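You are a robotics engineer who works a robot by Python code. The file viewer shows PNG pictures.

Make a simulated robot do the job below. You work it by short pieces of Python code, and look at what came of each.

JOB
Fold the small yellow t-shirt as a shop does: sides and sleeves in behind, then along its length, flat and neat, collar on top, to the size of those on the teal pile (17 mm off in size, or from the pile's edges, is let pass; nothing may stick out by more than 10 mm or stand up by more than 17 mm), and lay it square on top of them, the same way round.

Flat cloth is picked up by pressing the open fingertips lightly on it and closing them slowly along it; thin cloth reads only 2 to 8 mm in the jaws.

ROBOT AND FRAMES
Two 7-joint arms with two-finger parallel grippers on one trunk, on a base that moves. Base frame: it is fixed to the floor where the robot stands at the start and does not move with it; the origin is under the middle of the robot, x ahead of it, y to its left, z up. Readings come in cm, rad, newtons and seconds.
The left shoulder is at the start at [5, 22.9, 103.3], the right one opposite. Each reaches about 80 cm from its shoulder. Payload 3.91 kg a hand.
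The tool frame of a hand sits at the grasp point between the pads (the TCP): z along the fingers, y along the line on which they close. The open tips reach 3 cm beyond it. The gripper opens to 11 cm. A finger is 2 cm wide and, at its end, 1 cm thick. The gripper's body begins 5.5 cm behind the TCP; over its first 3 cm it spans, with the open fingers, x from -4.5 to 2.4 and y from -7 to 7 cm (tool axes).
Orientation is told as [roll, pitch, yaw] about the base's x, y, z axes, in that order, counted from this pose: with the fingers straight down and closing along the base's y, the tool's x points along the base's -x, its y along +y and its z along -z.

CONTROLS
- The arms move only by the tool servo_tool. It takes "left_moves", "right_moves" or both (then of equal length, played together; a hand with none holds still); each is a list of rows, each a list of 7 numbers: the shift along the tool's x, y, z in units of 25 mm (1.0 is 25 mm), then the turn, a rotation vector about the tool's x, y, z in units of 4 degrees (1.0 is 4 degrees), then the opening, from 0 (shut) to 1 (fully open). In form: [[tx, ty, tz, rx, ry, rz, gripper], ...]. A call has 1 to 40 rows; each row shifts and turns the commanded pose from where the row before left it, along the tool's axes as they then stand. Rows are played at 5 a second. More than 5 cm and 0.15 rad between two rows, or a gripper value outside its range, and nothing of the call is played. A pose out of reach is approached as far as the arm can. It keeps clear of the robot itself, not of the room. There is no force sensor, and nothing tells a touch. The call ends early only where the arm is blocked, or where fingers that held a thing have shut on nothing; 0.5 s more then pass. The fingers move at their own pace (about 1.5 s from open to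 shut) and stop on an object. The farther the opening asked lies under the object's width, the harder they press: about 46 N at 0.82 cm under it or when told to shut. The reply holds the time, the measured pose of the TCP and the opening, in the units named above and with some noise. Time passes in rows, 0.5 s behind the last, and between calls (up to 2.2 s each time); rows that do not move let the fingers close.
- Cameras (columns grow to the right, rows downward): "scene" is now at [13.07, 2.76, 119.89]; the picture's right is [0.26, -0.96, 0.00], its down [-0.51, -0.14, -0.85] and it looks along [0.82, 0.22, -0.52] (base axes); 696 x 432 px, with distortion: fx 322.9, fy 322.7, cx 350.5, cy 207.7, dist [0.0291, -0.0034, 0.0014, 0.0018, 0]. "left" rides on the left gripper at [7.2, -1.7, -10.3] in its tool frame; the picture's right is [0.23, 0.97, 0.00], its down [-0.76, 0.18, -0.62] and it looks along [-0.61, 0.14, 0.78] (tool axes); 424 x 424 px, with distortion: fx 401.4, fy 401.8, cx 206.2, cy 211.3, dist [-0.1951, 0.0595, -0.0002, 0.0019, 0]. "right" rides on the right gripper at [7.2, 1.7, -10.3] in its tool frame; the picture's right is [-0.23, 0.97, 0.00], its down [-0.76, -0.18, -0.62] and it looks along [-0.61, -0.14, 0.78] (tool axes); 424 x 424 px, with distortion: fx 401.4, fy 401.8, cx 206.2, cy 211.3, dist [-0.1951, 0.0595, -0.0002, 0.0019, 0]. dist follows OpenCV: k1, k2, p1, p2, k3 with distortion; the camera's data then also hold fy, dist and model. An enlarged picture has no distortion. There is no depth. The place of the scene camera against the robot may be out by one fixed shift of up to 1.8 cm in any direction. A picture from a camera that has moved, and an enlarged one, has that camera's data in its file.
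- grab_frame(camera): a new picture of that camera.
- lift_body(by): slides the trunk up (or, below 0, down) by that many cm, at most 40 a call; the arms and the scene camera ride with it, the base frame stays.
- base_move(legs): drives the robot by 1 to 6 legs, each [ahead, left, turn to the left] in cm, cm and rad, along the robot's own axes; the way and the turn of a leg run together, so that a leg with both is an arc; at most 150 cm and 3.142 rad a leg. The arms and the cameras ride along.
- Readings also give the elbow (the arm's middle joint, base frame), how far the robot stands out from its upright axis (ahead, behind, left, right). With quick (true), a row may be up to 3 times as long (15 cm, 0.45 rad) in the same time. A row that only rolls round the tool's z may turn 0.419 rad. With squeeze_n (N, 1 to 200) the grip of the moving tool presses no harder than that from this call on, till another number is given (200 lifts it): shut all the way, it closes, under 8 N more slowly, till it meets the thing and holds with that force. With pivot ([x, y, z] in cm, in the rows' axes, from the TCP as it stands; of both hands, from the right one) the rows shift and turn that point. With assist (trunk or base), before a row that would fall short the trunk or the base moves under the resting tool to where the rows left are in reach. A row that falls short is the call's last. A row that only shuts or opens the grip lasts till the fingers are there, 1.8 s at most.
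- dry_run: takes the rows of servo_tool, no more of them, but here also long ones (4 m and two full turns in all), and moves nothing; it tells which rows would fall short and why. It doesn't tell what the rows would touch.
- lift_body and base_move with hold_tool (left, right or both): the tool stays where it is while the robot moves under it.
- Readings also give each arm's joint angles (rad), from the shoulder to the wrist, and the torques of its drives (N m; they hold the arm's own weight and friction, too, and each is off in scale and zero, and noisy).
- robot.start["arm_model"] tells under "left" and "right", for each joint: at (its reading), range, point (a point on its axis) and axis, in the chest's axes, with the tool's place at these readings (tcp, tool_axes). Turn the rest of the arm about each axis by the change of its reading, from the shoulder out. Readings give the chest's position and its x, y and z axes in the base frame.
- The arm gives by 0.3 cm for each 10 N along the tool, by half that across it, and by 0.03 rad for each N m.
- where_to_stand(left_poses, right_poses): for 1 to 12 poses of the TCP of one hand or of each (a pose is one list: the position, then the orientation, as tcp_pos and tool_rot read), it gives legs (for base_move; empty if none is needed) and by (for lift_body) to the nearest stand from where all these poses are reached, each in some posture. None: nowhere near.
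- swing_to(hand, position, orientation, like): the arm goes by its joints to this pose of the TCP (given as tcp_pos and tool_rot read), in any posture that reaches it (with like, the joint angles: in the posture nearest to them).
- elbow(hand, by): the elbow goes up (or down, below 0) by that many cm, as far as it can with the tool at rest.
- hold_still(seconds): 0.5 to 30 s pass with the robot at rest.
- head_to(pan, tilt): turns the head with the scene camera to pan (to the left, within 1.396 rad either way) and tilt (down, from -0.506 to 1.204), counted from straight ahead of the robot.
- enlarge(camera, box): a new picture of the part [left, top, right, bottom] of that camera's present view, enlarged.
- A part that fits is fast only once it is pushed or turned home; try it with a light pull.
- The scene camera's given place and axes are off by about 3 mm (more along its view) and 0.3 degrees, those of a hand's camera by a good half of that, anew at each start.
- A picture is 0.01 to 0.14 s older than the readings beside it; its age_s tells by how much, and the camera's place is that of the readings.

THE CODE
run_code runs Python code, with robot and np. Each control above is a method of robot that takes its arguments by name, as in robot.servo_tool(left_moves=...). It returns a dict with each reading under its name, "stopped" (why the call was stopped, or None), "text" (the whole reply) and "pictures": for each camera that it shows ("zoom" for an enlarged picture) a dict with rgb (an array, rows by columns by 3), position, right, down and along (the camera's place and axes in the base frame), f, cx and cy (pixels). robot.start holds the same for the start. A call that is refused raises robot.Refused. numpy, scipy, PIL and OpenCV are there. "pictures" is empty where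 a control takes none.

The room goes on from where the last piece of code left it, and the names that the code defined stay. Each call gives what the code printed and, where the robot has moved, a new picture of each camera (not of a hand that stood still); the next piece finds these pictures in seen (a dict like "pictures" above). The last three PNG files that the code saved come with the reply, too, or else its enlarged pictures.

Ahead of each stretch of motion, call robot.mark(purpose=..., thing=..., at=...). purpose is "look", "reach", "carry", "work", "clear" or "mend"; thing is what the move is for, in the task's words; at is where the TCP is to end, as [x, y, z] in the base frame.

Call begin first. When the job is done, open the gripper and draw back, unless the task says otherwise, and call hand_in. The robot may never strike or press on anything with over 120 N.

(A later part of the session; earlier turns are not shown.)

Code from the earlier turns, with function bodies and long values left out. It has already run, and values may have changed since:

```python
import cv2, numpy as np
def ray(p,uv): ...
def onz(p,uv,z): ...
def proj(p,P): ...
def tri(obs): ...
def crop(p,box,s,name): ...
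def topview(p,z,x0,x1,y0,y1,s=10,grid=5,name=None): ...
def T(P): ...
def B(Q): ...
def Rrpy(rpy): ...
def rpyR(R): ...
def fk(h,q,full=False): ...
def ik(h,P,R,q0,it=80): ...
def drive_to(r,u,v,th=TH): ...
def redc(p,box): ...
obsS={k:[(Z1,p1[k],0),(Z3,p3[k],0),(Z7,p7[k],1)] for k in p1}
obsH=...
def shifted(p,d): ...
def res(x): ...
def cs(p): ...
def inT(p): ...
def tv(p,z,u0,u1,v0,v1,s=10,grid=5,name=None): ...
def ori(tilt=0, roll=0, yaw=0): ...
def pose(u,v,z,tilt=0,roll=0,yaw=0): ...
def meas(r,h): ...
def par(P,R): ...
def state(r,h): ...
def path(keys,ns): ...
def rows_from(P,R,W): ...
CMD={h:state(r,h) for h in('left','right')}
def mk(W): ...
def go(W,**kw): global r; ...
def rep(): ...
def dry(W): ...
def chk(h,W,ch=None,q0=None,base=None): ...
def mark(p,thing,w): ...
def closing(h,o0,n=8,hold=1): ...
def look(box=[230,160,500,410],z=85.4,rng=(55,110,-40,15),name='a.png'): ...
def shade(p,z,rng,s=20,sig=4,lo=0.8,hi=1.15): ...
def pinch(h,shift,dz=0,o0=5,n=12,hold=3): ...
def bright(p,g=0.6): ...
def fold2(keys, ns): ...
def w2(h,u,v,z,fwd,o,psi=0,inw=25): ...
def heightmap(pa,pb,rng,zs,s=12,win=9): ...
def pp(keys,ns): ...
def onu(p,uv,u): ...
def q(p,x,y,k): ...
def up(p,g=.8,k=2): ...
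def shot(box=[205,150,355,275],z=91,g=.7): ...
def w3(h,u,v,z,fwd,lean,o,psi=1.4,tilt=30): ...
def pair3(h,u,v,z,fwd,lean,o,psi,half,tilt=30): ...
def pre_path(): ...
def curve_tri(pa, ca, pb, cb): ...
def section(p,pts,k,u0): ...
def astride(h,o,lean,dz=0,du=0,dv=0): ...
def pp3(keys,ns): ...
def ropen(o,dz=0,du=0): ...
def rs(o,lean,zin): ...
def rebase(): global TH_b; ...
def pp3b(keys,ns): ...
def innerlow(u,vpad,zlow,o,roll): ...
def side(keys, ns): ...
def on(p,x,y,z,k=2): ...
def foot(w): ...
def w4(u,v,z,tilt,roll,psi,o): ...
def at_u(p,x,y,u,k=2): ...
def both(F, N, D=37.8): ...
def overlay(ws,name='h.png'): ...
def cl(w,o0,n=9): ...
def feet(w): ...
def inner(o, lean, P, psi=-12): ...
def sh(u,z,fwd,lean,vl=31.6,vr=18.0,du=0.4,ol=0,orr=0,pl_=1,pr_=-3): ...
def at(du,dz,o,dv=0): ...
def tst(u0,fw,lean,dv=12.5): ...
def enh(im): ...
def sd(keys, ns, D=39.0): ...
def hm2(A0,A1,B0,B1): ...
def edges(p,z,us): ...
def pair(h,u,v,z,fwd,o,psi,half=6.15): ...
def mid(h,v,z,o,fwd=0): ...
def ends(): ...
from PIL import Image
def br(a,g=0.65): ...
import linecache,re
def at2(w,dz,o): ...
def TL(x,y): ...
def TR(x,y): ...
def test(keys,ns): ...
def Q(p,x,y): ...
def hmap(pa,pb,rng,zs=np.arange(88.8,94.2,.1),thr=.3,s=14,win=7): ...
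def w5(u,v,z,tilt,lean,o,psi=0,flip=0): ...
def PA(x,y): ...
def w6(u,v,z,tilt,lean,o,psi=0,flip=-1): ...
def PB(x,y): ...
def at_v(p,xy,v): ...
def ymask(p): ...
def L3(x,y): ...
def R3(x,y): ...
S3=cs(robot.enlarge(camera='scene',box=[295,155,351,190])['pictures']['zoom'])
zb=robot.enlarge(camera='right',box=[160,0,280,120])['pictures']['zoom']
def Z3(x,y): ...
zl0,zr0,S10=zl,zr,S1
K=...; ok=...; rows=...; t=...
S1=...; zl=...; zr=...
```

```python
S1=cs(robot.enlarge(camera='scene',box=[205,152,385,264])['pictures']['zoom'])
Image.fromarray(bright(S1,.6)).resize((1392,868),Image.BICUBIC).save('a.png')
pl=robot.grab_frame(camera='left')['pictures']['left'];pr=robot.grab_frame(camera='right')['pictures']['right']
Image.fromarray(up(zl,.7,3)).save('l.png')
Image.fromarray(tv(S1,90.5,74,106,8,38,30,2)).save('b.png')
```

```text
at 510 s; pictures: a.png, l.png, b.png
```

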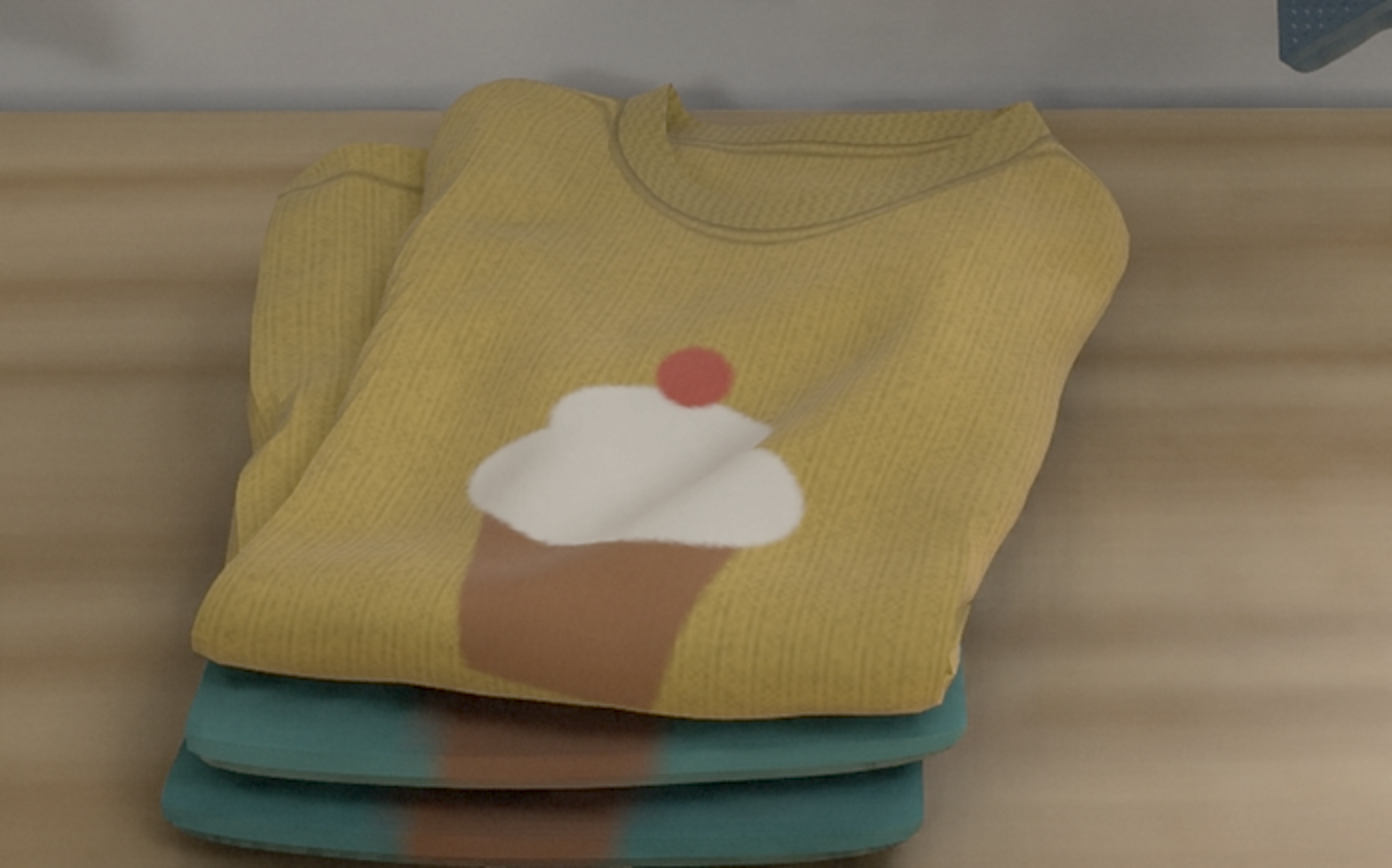

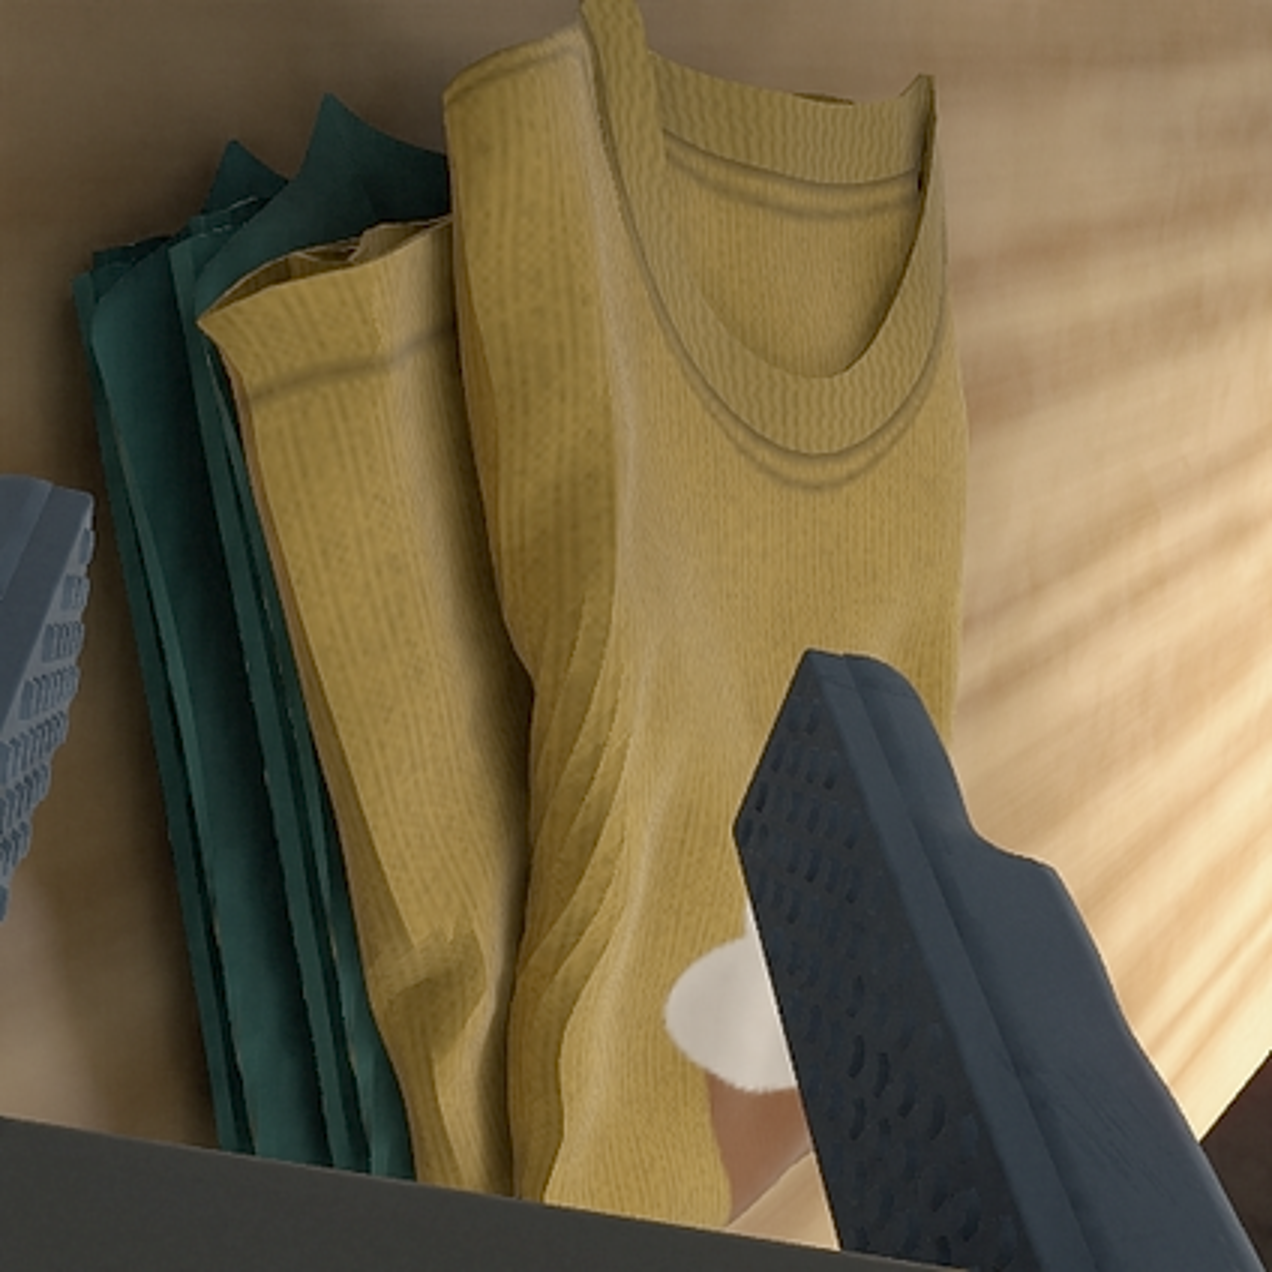

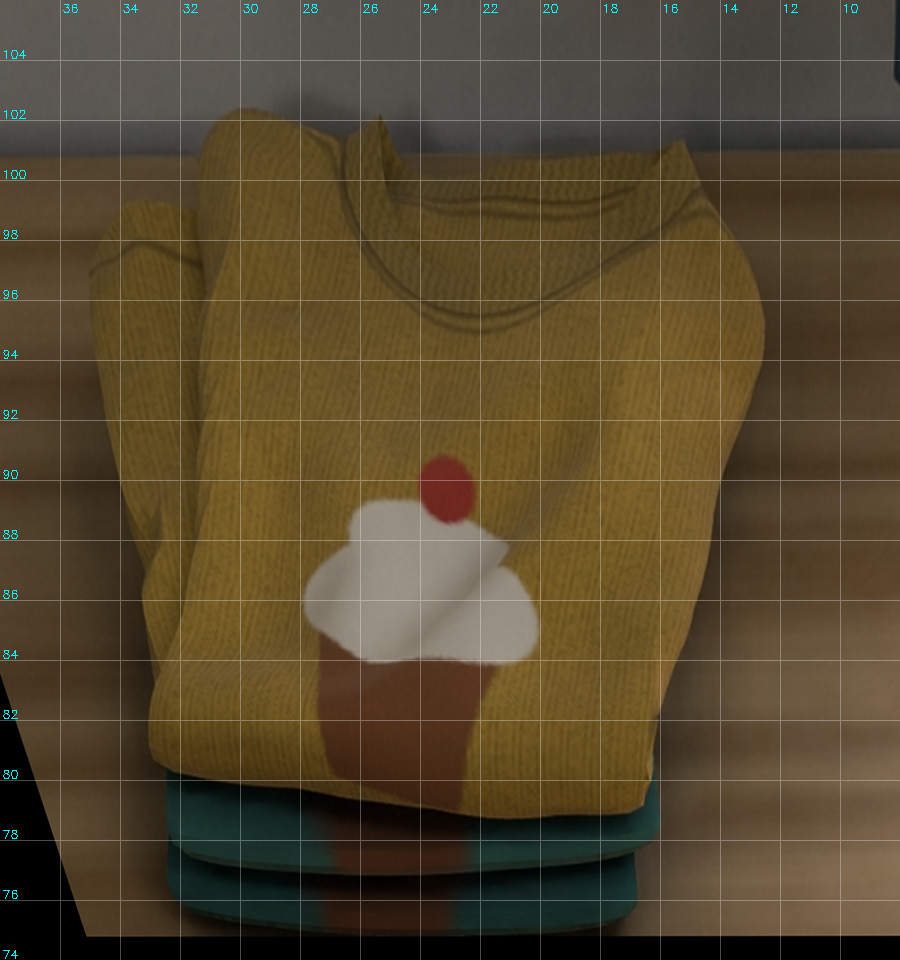

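```python
F=[('R collar tip',[Q(S1,1030,101),L3(925,75)]),('R collar seam',[Q(S1,1050,135),R3(998,95)]),('R shoulder mid',[Q(S1,1105,185),R3(1110,225)]),('R shoulder out',[Q(S1,1129,245),R3(1208,320)]),('L collar seam',[Q(S1,625,101),L3(582,25)]),('L shoulder top',[Q(S1,510,78),L3(545,40),R3(290,40)]),('L shoulder top2',[Q(S1,510,78),R3(290,40)]),('L shoulder out',[Q(S1,440,125),L3(445,98)]),
('neck',[Q(S1,765,236),L3(818,470),R3(622,520)]),('hem L top',[Q(S1,355,144),L3(365,262)]),('hem L seam top',[Q(S1,350,173),L3(385,365),R3(218,275)]),('hem L seam out',[Q(S1,280,196),L3(243,400)]),('hem L seam in',[Q(S1,420,187),L3(450,330)]),('cream L',[Q(S1,469,485),L3(665,1012)]),('cream R',[Q(S1,804,503),R3(650,1135)])]
for n,obs in F:
    X,e=tri(obs);print(n,np.round(T(X),1),np.round(e,1))
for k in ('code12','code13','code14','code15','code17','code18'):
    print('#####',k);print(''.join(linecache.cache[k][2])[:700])
```

```text
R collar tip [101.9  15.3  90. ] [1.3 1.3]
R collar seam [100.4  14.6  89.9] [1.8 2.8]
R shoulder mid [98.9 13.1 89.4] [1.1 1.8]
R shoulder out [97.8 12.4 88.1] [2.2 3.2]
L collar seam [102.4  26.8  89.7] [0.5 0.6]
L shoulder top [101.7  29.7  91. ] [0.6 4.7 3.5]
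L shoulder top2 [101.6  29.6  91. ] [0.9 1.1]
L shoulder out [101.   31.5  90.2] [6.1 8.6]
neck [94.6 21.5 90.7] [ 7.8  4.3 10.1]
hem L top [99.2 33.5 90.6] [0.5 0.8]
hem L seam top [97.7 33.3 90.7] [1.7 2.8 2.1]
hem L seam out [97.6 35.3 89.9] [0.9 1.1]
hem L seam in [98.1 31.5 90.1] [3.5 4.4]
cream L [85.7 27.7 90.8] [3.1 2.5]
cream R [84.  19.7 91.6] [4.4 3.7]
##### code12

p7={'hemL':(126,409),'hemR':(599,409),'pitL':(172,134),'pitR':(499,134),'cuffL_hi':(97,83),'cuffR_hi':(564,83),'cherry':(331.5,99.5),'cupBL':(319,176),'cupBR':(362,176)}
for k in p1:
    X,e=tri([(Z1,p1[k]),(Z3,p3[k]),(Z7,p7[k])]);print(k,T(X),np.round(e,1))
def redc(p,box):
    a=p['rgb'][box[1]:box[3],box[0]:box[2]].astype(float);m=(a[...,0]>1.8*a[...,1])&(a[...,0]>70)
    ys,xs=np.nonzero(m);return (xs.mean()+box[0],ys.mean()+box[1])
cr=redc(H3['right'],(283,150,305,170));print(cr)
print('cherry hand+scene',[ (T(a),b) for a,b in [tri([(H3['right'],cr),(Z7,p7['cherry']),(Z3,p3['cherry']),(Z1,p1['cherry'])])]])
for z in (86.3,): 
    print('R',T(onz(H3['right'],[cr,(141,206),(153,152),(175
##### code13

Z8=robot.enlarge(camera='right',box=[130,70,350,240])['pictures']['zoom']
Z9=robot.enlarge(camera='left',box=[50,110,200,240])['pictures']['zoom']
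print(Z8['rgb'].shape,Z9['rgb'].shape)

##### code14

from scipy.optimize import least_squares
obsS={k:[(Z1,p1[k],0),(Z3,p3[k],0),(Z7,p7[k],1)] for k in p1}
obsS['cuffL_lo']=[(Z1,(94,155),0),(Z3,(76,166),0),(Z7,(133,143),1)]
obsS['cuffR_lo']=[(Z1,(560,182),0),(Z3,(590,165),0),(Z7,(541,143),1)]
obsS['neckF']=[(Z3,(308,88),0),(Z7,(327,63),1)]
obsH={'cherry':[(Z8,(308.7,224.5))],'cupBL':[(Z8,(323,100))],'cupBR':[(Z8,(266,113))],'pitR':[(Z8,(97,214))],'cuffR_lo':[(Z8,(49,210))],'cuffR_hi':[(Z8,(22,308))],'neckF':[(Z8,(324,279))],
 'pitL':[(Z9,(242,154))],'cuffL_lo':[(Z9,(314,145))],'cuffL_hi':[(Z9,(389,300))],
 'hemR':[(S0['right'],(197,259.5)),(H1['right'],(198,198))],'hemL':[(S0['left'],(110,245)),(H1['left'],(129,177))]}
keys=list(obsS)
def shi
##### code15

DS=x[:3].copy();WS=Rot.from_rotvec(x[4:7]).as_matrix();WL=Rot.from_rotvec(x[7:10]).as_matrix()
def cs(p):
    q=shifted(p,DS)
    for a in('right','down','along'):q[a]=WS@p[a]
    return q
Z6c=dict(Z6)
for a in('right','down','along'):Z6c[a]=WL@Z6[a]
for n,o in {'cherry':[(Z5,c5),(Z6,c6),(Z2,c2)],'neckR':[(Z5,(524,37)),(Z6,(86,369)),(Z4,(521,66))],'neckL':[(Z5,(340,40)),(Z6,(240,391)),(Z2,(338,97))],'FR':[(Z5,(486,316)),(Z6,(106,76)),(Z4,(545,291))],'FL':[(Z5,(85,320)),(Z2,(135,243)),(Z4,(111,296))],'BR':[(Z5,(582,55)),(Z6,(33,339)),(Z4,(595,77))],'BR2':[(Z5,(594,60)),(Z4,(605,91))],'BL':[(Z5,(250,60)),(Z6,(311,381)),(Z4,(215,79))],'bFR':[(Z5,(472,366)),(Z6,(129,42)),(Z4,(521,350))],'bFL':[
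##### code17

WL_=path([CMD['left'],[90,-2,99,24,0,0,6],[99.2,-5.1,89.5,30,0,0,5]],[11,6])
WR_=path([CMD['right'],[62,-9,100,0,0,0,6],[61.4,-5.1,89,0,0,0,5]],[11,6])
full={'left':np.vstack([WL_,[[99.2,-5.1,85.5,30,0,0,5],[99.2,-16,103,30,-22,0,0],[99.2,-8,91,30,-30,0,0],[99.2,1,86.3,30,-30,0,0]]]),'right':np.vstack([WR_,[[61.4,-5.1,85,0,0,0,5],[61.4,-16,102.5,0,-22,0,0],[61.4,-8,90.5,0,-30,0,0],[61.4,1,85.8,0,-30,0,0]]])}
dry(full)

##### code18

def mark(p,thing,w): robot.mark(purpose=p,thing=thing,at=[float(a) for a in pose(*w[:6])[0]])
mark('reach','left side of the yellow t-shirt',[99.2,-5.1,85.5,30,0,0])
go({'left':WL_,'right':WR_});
at 510 s; pictures: none, as the robot has not moved
```

```python
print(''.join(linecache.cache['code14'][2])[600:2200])
try:
    for k in obsS:
        X,e=tri([(cs(p),uv) for p,uv,_ in obsS[k]]+[(p,uv) for p,uv in obsH.get(k,[])]);print(k,np.round(T(X),1),np.round(e,1))
except Exception as ex: print(ex)
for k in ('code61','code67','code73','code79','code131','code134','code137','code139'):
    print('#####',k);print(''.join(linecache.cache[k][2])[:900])
```

```text
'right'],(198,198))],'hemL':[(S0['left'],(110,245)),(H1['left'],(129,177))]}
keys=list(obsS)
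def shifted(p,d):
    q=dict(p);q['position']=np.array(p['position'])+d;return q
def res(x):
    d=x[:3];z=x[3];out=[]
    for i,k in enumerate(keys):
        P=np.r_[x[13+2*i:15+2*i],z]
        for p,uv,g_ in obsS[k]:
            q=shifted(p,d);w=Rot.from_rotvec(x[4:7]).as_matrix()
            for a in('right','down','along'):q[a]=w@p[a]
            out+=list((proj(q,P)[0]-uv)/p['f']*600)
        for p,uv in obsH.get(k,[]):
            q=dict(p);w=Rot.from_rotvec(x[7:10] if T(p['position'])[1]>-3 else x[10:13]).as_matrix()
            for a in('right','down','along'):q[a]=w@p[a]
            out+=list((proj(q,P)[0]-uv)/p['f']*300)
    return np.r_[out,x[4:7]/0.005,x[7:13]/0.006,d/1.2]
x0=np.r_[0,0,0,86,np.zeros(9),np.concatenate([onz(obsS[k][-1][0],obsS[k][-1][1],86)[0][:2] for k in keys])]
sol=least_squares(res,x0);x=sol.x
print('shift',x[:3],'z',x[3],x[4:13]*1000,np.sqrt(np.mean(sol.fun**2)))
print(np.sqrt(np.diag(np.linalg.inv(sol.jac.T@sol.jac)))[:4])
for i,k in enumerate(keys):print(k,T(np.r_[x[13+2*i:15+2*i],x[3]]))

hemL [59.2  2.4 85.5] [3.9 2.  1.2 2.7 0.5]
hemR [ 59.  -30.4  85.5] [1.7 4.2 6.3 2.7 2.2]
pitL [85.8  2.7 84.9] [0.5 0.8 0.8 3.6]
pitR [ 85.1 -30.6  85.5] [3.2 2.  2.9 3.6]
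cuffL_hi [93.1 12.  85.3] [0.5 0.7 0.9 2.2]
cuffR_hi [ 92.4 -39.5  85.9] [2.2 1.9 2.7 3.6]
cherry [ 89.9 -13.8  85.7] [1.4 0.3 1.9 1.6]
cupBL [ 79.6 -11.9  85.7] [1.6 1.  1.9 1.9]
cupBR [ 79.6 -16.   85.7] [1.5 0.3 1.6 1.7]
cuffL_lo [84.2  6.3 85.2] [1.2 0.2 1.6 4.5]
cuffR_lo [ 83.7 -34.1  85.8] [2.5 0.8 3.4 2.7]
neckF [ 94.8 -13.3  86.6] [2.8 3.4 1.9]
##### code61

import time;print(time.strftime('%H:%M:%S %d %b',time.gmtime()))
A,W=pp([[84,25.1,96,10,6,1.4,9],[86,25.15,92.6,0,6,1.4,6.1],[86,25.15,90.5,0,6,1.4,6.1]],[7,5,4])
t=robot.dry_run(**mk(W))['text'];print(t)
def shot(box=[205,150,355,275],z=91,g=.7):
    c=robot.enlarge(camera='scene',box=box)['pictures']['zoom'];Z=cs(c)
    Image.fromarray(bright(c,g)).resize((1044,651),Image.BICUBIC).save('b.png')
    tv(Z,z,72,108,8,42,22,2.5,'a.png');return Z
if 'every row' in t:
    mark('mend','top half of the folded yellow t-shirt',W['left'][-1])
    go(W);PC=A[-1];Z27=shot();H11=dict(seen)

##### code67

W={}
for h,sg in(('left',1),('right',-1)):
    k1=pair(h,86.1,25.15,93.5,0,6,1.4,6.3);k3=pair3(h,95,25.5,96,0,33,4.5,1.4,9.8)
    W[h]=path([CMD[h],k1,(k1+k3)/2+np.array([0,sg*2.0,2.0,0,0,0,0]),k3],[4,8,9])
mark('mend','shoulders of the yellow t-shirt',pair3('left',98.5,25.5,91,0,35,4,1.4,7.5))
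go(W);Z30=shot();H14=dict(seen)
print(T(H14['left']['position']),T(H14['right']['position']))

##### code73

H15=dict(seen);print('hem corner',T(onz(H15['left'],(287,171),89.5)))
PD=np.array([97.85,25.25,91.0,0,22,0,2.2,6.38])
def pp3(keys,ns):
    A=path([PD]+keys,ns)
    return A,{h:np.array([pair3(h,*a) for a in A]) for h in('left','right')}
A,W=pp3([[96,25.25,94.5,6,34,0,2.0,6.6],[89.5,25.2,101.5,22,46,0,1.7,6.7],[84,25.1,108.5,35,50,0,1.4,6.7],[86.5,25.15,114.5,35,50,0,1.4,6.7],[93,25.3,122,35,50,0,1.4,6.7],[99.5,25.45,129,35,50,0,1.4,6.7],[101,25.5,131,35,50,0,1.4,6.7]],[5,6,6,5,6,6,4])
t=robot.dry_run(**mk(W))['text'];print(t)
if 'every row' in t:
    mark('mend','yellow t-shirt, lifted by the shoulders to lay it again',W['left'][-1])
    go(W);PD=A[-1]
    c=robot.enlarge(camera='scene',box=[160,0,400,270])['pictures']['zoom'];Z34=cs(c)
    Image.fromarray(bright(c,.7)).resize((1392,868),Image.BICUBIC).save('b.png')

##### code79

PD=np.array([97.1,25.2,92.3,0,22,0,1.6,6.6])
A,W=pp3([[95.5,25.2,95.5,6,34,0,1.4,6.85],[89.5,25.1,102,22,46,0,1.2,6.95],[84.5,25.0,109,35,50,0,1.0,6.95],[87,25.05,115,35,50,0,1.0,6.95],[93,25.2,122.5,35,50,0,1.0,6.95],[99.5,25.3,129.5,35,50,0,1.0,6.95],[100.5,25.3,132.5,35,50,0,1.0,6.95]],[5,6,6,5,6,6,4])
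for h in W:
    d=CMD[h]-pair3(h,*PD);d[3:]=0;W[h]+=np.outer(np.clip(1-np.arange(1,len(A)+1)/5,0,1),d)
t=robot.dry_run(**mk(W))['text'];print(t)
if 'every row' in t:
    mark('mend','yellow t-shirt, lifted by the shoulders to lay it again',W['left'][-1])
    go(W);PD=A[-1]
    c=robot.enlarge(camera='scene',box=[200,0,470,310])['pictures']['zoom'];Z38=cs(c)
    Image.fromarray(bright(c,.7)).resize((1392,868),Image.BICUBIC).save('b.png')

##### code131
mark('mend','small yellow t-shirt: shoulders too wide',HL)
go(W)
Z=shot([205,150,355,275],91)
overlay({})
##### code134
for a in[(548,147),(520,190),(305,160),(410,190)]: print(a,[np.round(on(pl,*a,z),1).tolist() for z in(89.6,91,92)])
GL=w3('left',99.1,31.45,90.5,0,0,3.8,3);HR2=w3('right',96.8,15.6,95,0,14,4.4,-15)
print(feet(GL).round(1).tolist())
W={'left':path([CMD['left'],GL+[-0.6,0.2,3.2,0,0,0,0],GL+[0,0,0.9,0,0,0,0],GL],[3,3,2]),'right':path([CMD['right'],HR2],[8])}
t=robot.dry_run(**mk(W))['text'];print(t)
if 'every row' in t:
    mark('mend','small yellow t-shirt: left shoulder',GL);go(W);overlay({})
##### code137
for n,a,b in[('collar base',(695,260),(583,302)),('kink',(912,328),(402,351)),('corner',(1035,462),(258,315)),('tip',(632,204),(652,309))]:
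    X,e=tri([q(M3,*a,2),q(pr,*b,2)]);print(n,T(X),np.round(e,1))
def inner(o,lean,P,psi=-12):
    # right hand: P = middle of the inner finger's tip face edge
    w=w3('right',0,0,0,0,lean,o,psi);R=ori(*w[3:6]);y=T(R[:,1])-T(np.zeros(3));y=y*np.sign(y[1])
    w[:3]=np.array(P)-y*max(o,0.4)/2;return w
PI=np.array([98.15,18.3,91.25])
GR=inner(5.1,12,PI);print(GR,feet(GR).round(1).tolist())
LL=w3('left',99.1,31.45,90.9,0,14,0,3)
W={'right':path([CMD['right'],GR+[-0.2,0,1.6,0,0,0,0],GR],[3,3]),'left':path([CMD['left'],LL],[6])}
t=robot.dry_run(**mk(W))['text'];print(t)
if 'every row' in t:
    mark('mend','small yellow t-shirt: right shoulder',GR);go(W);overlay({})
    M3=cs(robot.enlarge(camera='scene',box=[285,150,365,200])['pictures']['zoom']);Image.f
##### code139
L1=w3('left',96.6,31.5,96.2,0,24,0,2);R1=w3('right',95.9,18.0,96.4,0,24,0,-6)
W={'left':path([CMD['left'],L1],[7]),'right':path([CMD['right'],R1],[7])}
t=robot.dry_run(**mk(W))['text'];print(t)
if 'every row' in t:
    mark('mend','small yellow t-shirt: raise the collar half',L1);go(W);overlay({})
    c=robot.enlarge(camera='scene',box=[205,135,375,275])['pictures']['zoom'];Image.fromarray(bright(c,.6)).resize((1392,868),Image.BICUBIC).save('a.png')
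at 510 s; pictures: none, as the robot has not moved
```

```python
def by_corner(P,tilt,lean,o):
    w=w5(0,0,0,tilt,lean,o,0,1);f=feet(w);k=f[f[:,2].argmin()]
    w[:3]=np.array(P)-k;return w
H0=by_corner([96.0,33.25,89.35],22,33,4.6)
print(H0,np.round(feet(H0),1))
K=[by_corner([95.8,36.0,93.0],23,40,4.8),by_corner([96.0,33.5,91.2],22,33,4.6),H0]
rows=path([CMD['left']]+K,[4,3,4])
t=robot.dry_run(**mk({'left':rows}))['text'];print(t)
if 'every row' in t:
    mark('mend','yellow t-shirt: roll the hem flare in',H0)
    go({'left':rows},squeeze_n=200)
    pl=robot.grab_frame(camera='left')['pictures']['left'];Image.fromarray(up(pl,.7,3)[:900]).save('l.png')
    S2=cs(robot.enlarge(camera='scene',box=[205,152,315,221])['pictures']['zoom'])
    Image.fromarray(bright(S2,.6)).resize((1392,868),Image.BICUBIC).save('a.png')
```

```text
[ 96.25  30.48  91.39  18.31 -35.01 167.59   4.6 ] [[95.8 32.4 89.9]
 [97.7 32.4 90.6]
 [97.9 33.2 90.1]
 [96.  33.2 89.4]
 [94.9 28.6 92.2]
 [96.7 28.6 92.9]
 [96.5 27.7 93.4]
 [94.7 27.7 92.7]]
every row is in reach
t 512.6 stopped None
left [ 96.14  30.52  91.4   18.27 -34.96 167.74   4.73] dev [-0.11  0.03  0.   -0.04  0.04  0.15] tq [15.38 -0.03  5.21 -0.81  0.36 -0.35 -0.02]
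right [  94.86   10.13   98.08   14.46   45.83 -165.62    4.05] dev [-0.14 -0.07  0.08  0.21  0.05  0.19] tq [17.32 -0.46  5.9   0.64  0.31 -0.5   0.05]
at 513 s; pictures: scene, left, l.png, a.png
```

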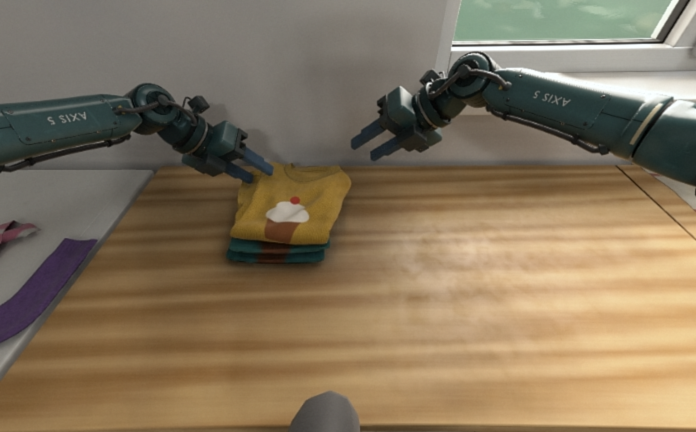

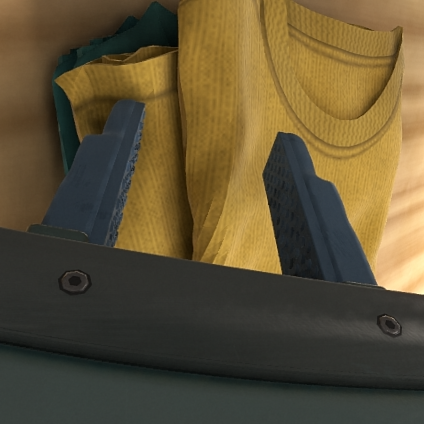

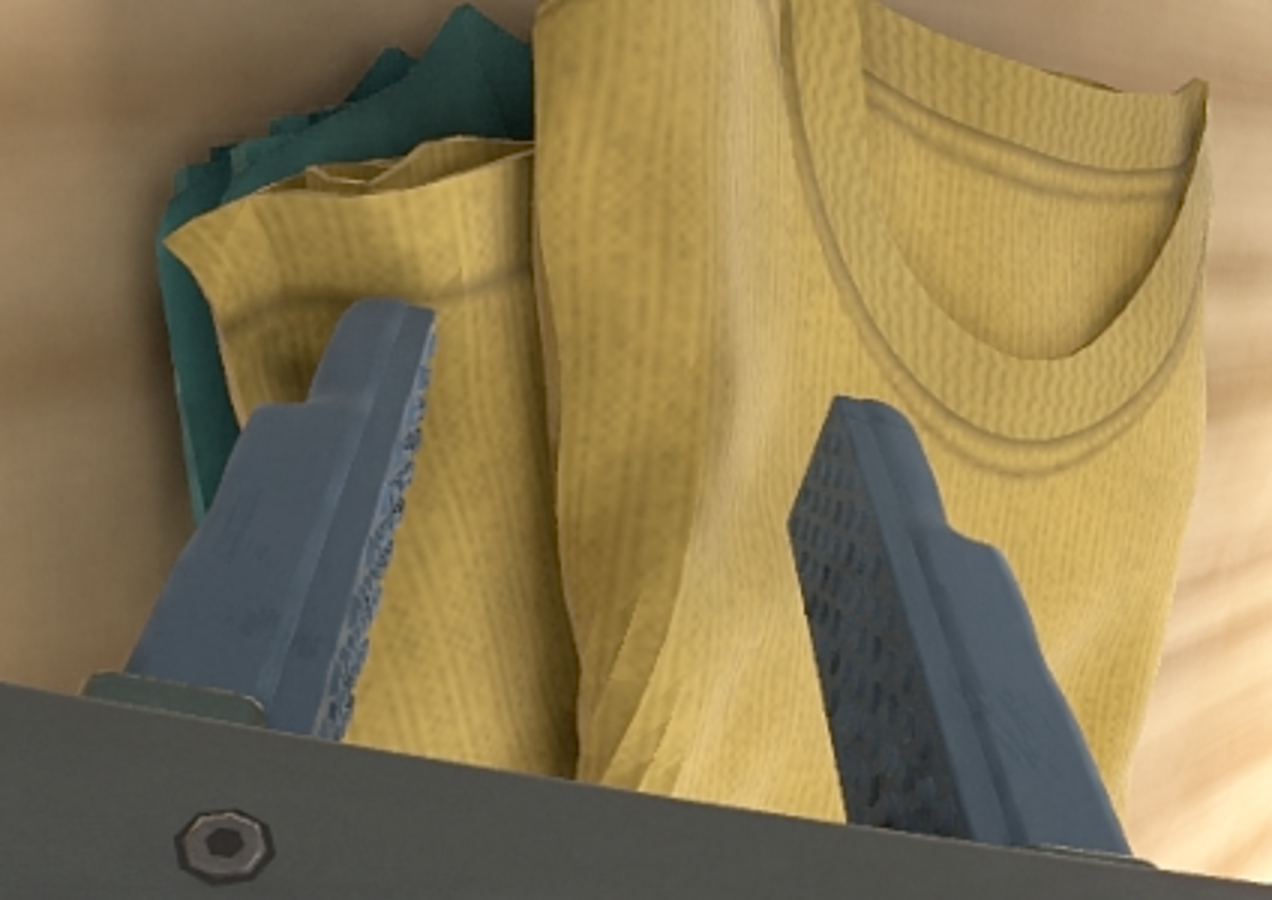

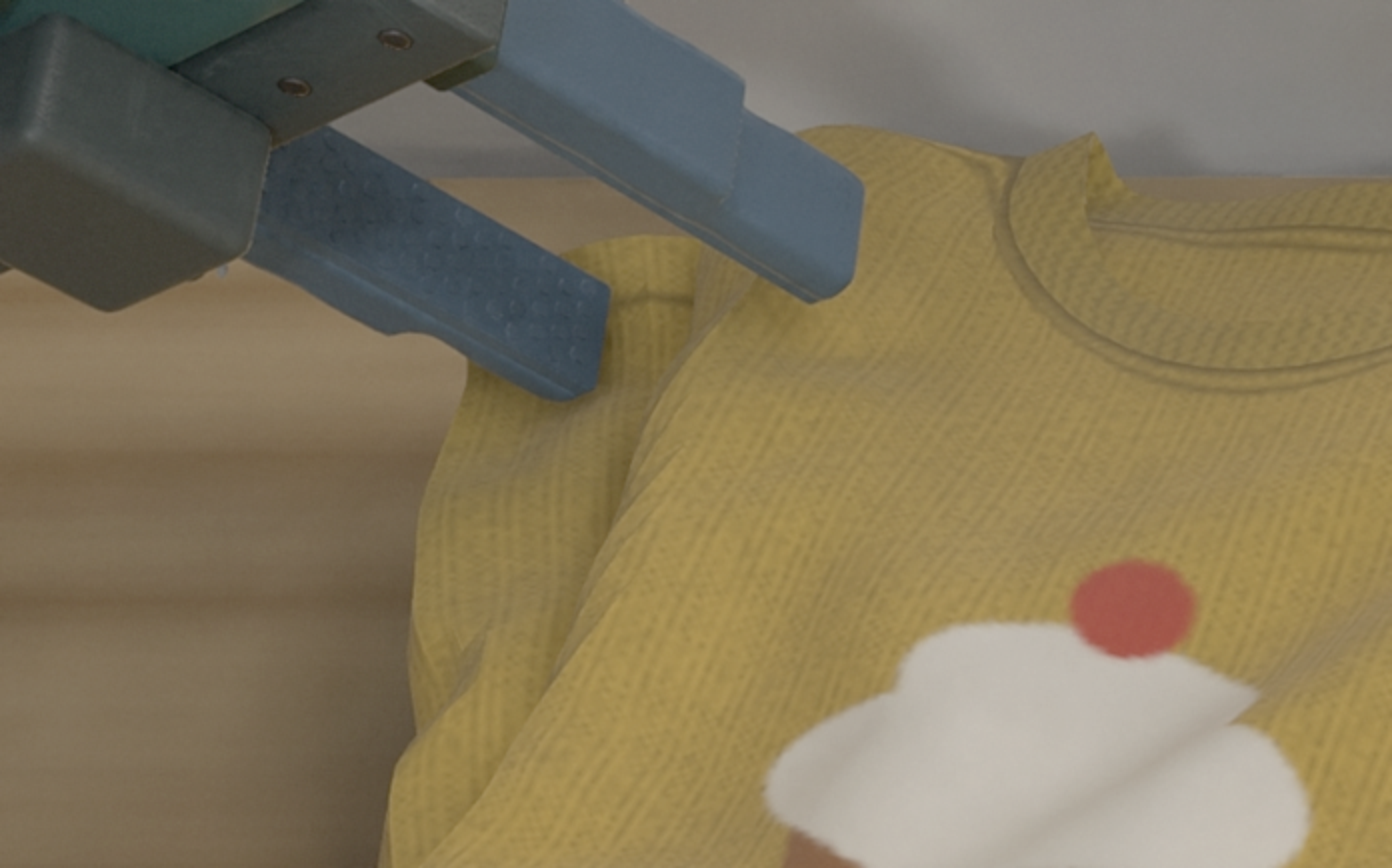

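```python
H1=H0+[0,0,-0.15,0,0,0,0];H2=H1+[0.15,-2.3,0,0,0,0,0]
rows=path([CMD['left'],H1,H2],[1,6])
mark('mend','yellow t-shirt: roll the hem flare in',H2)
go({'left':rows})
pl=robot.grab_frame(camera='left')['pictures']['left'];Image.fromarray(up(pl,.7,3)[:900]).save('l.png')
S2=cs(robot.enlarge(camera='scene',box=[205,152,385,264])['pictures']['zoom'])
Image.fromarray(bright(S2,.6)).resize((1392,868),Image.BICUBIC).save('a.png')
```

```text
t 514.2 stopped None
left [ 96.26  28.33  91.29  18.32 -34.73 167.81   4.73] dev [-0.14  0.15  0.05  0.01  0.28  0.22] tq [14.85 -1.14  4.14 -0.02  0.35 -0.21  0.1 ]
right [  94.82   10.17   98.13   14.46   45.83 -165.62    4.05] dev [-0.18 -0.03  0.13  0.21  0.05  0.19] tq [18.   -0.07  5.61  1.02  0.25 -0.59  0.08]
at 514 s; pictures: scene, left, l.png, a.png
```

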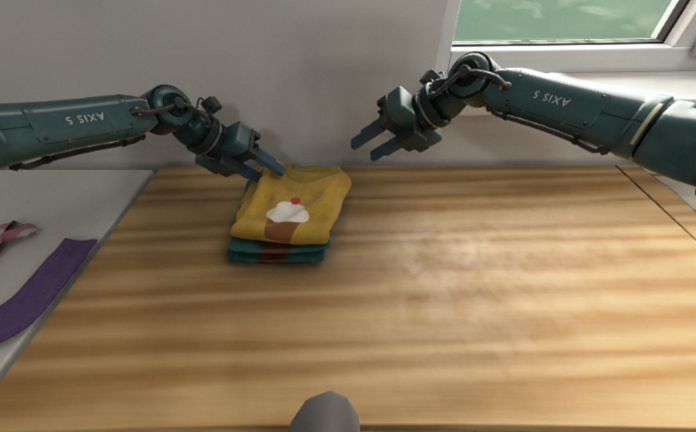

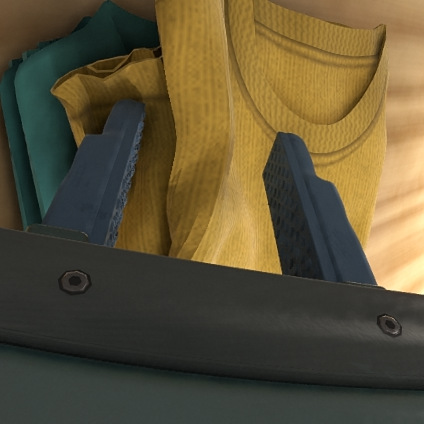

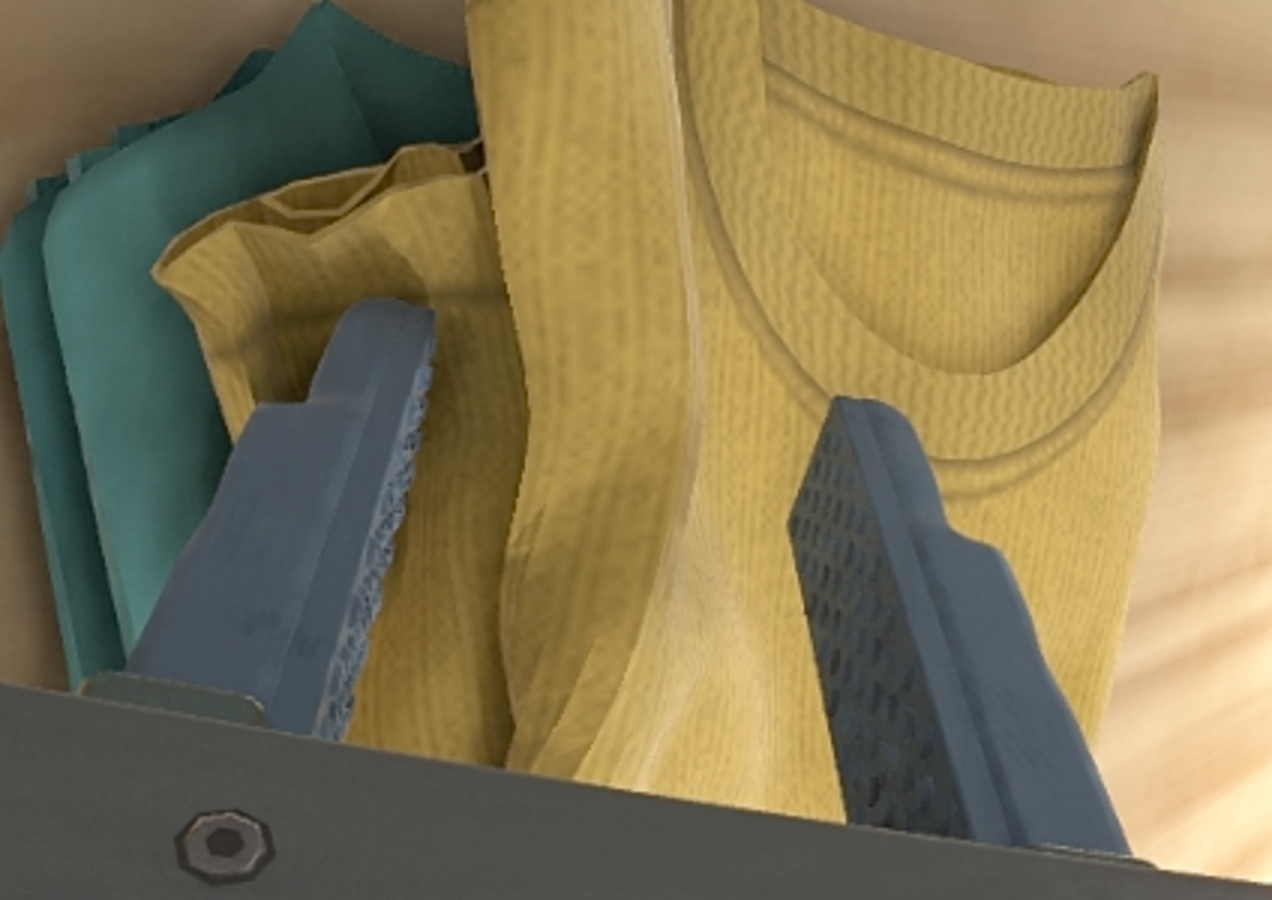

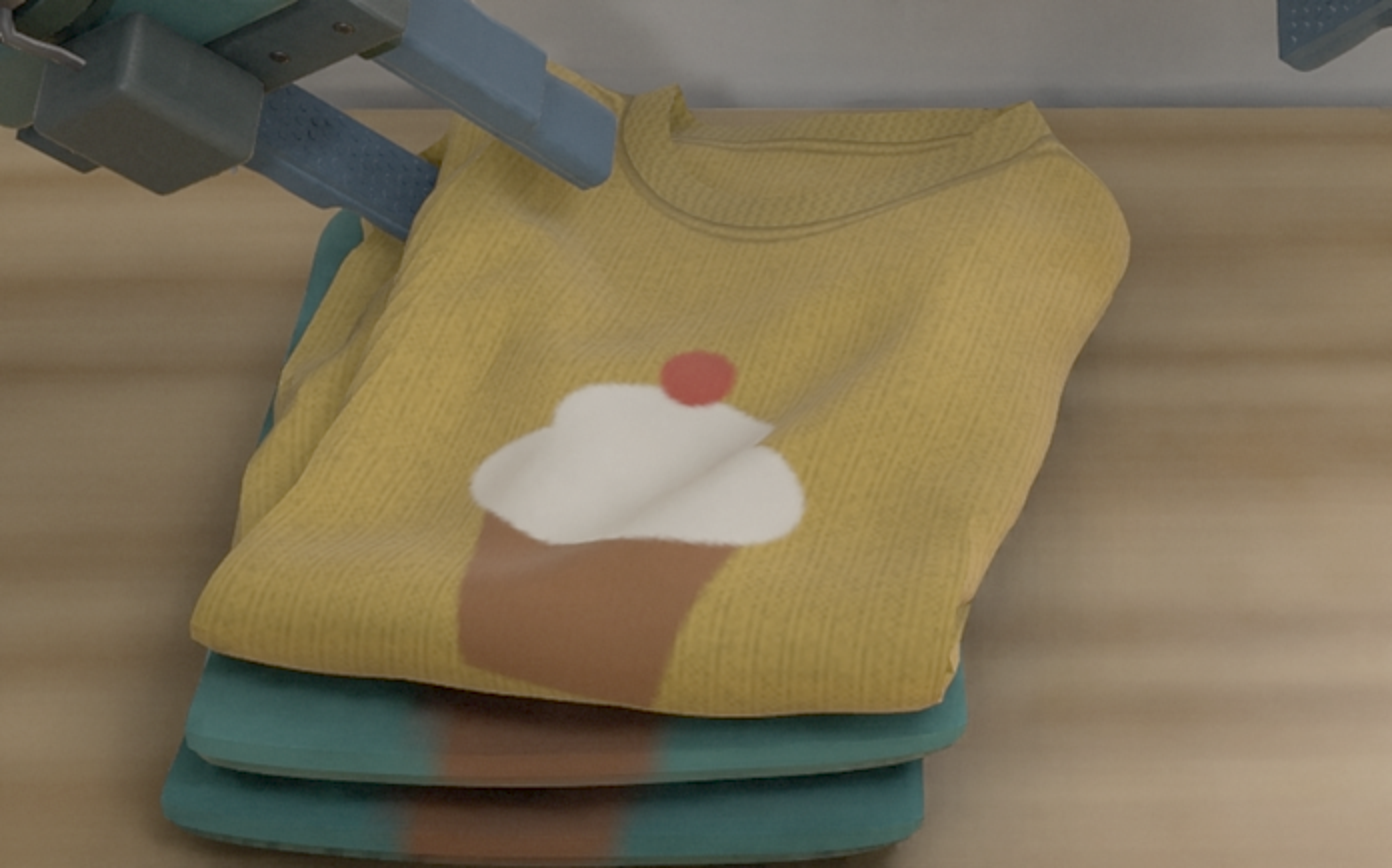

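```python
H3=H2+[-0.05,1.05,0,0,0,0,0]
K=[H3,H3+[0,0.05,0.6,0,0,0,0],H3+[0,0.5,2.6,0,0,0,0],w5(99.4,31.2,95.6,24,24,4.8,0,1)]
rows=path([CMD['left']]+K,[4,2,3,4])
t=robot.dry_run(**mk({'left':rows}))['text'];print(t)
if 'every row' in t:
    mark('mend','yellow t-shirt: left shoulder',K[-1])
    go({'left':rows})
    pl=robot.grab_frame(camera='left')['pictures']['left'];Image.fromarray(up(pl,.7,3)[:900]).save('l.png')
    S2=cs(robot.enlarge(camera='scene',box=[205,152,385,264])['pictures']['zoom'])
    Image.fromarray(bright(S2,.6)).resize((1392,868),Image.BICUBIC).save('a.png')
    Image.fromarray(tv(S2,90.0,74,106,8,38,30,2)).save('b.png')
```

```text
every row is in reach
t 517.2 stopped None
left [ 99.33  31.24  95.62  21.86 -26.11 169.69   4.73] dev [-0.07  0.04  0.02  0.05 -0.13 -0.05] tq [16.26 -0.84  4.72 -1.52  0.16 -0.34 -0.02]
right [  94.82   10.17   98.13   14.46   45.83 -165.62    4.05] dev [-0.18 -0.03  0.13  0.21  0.05  0.19] tq [17.28 -0.34  5.89  0.54  0.3  -0.5   0.04]
at 517 s; pictures: scene, left, l.png, a.png, b.png
```

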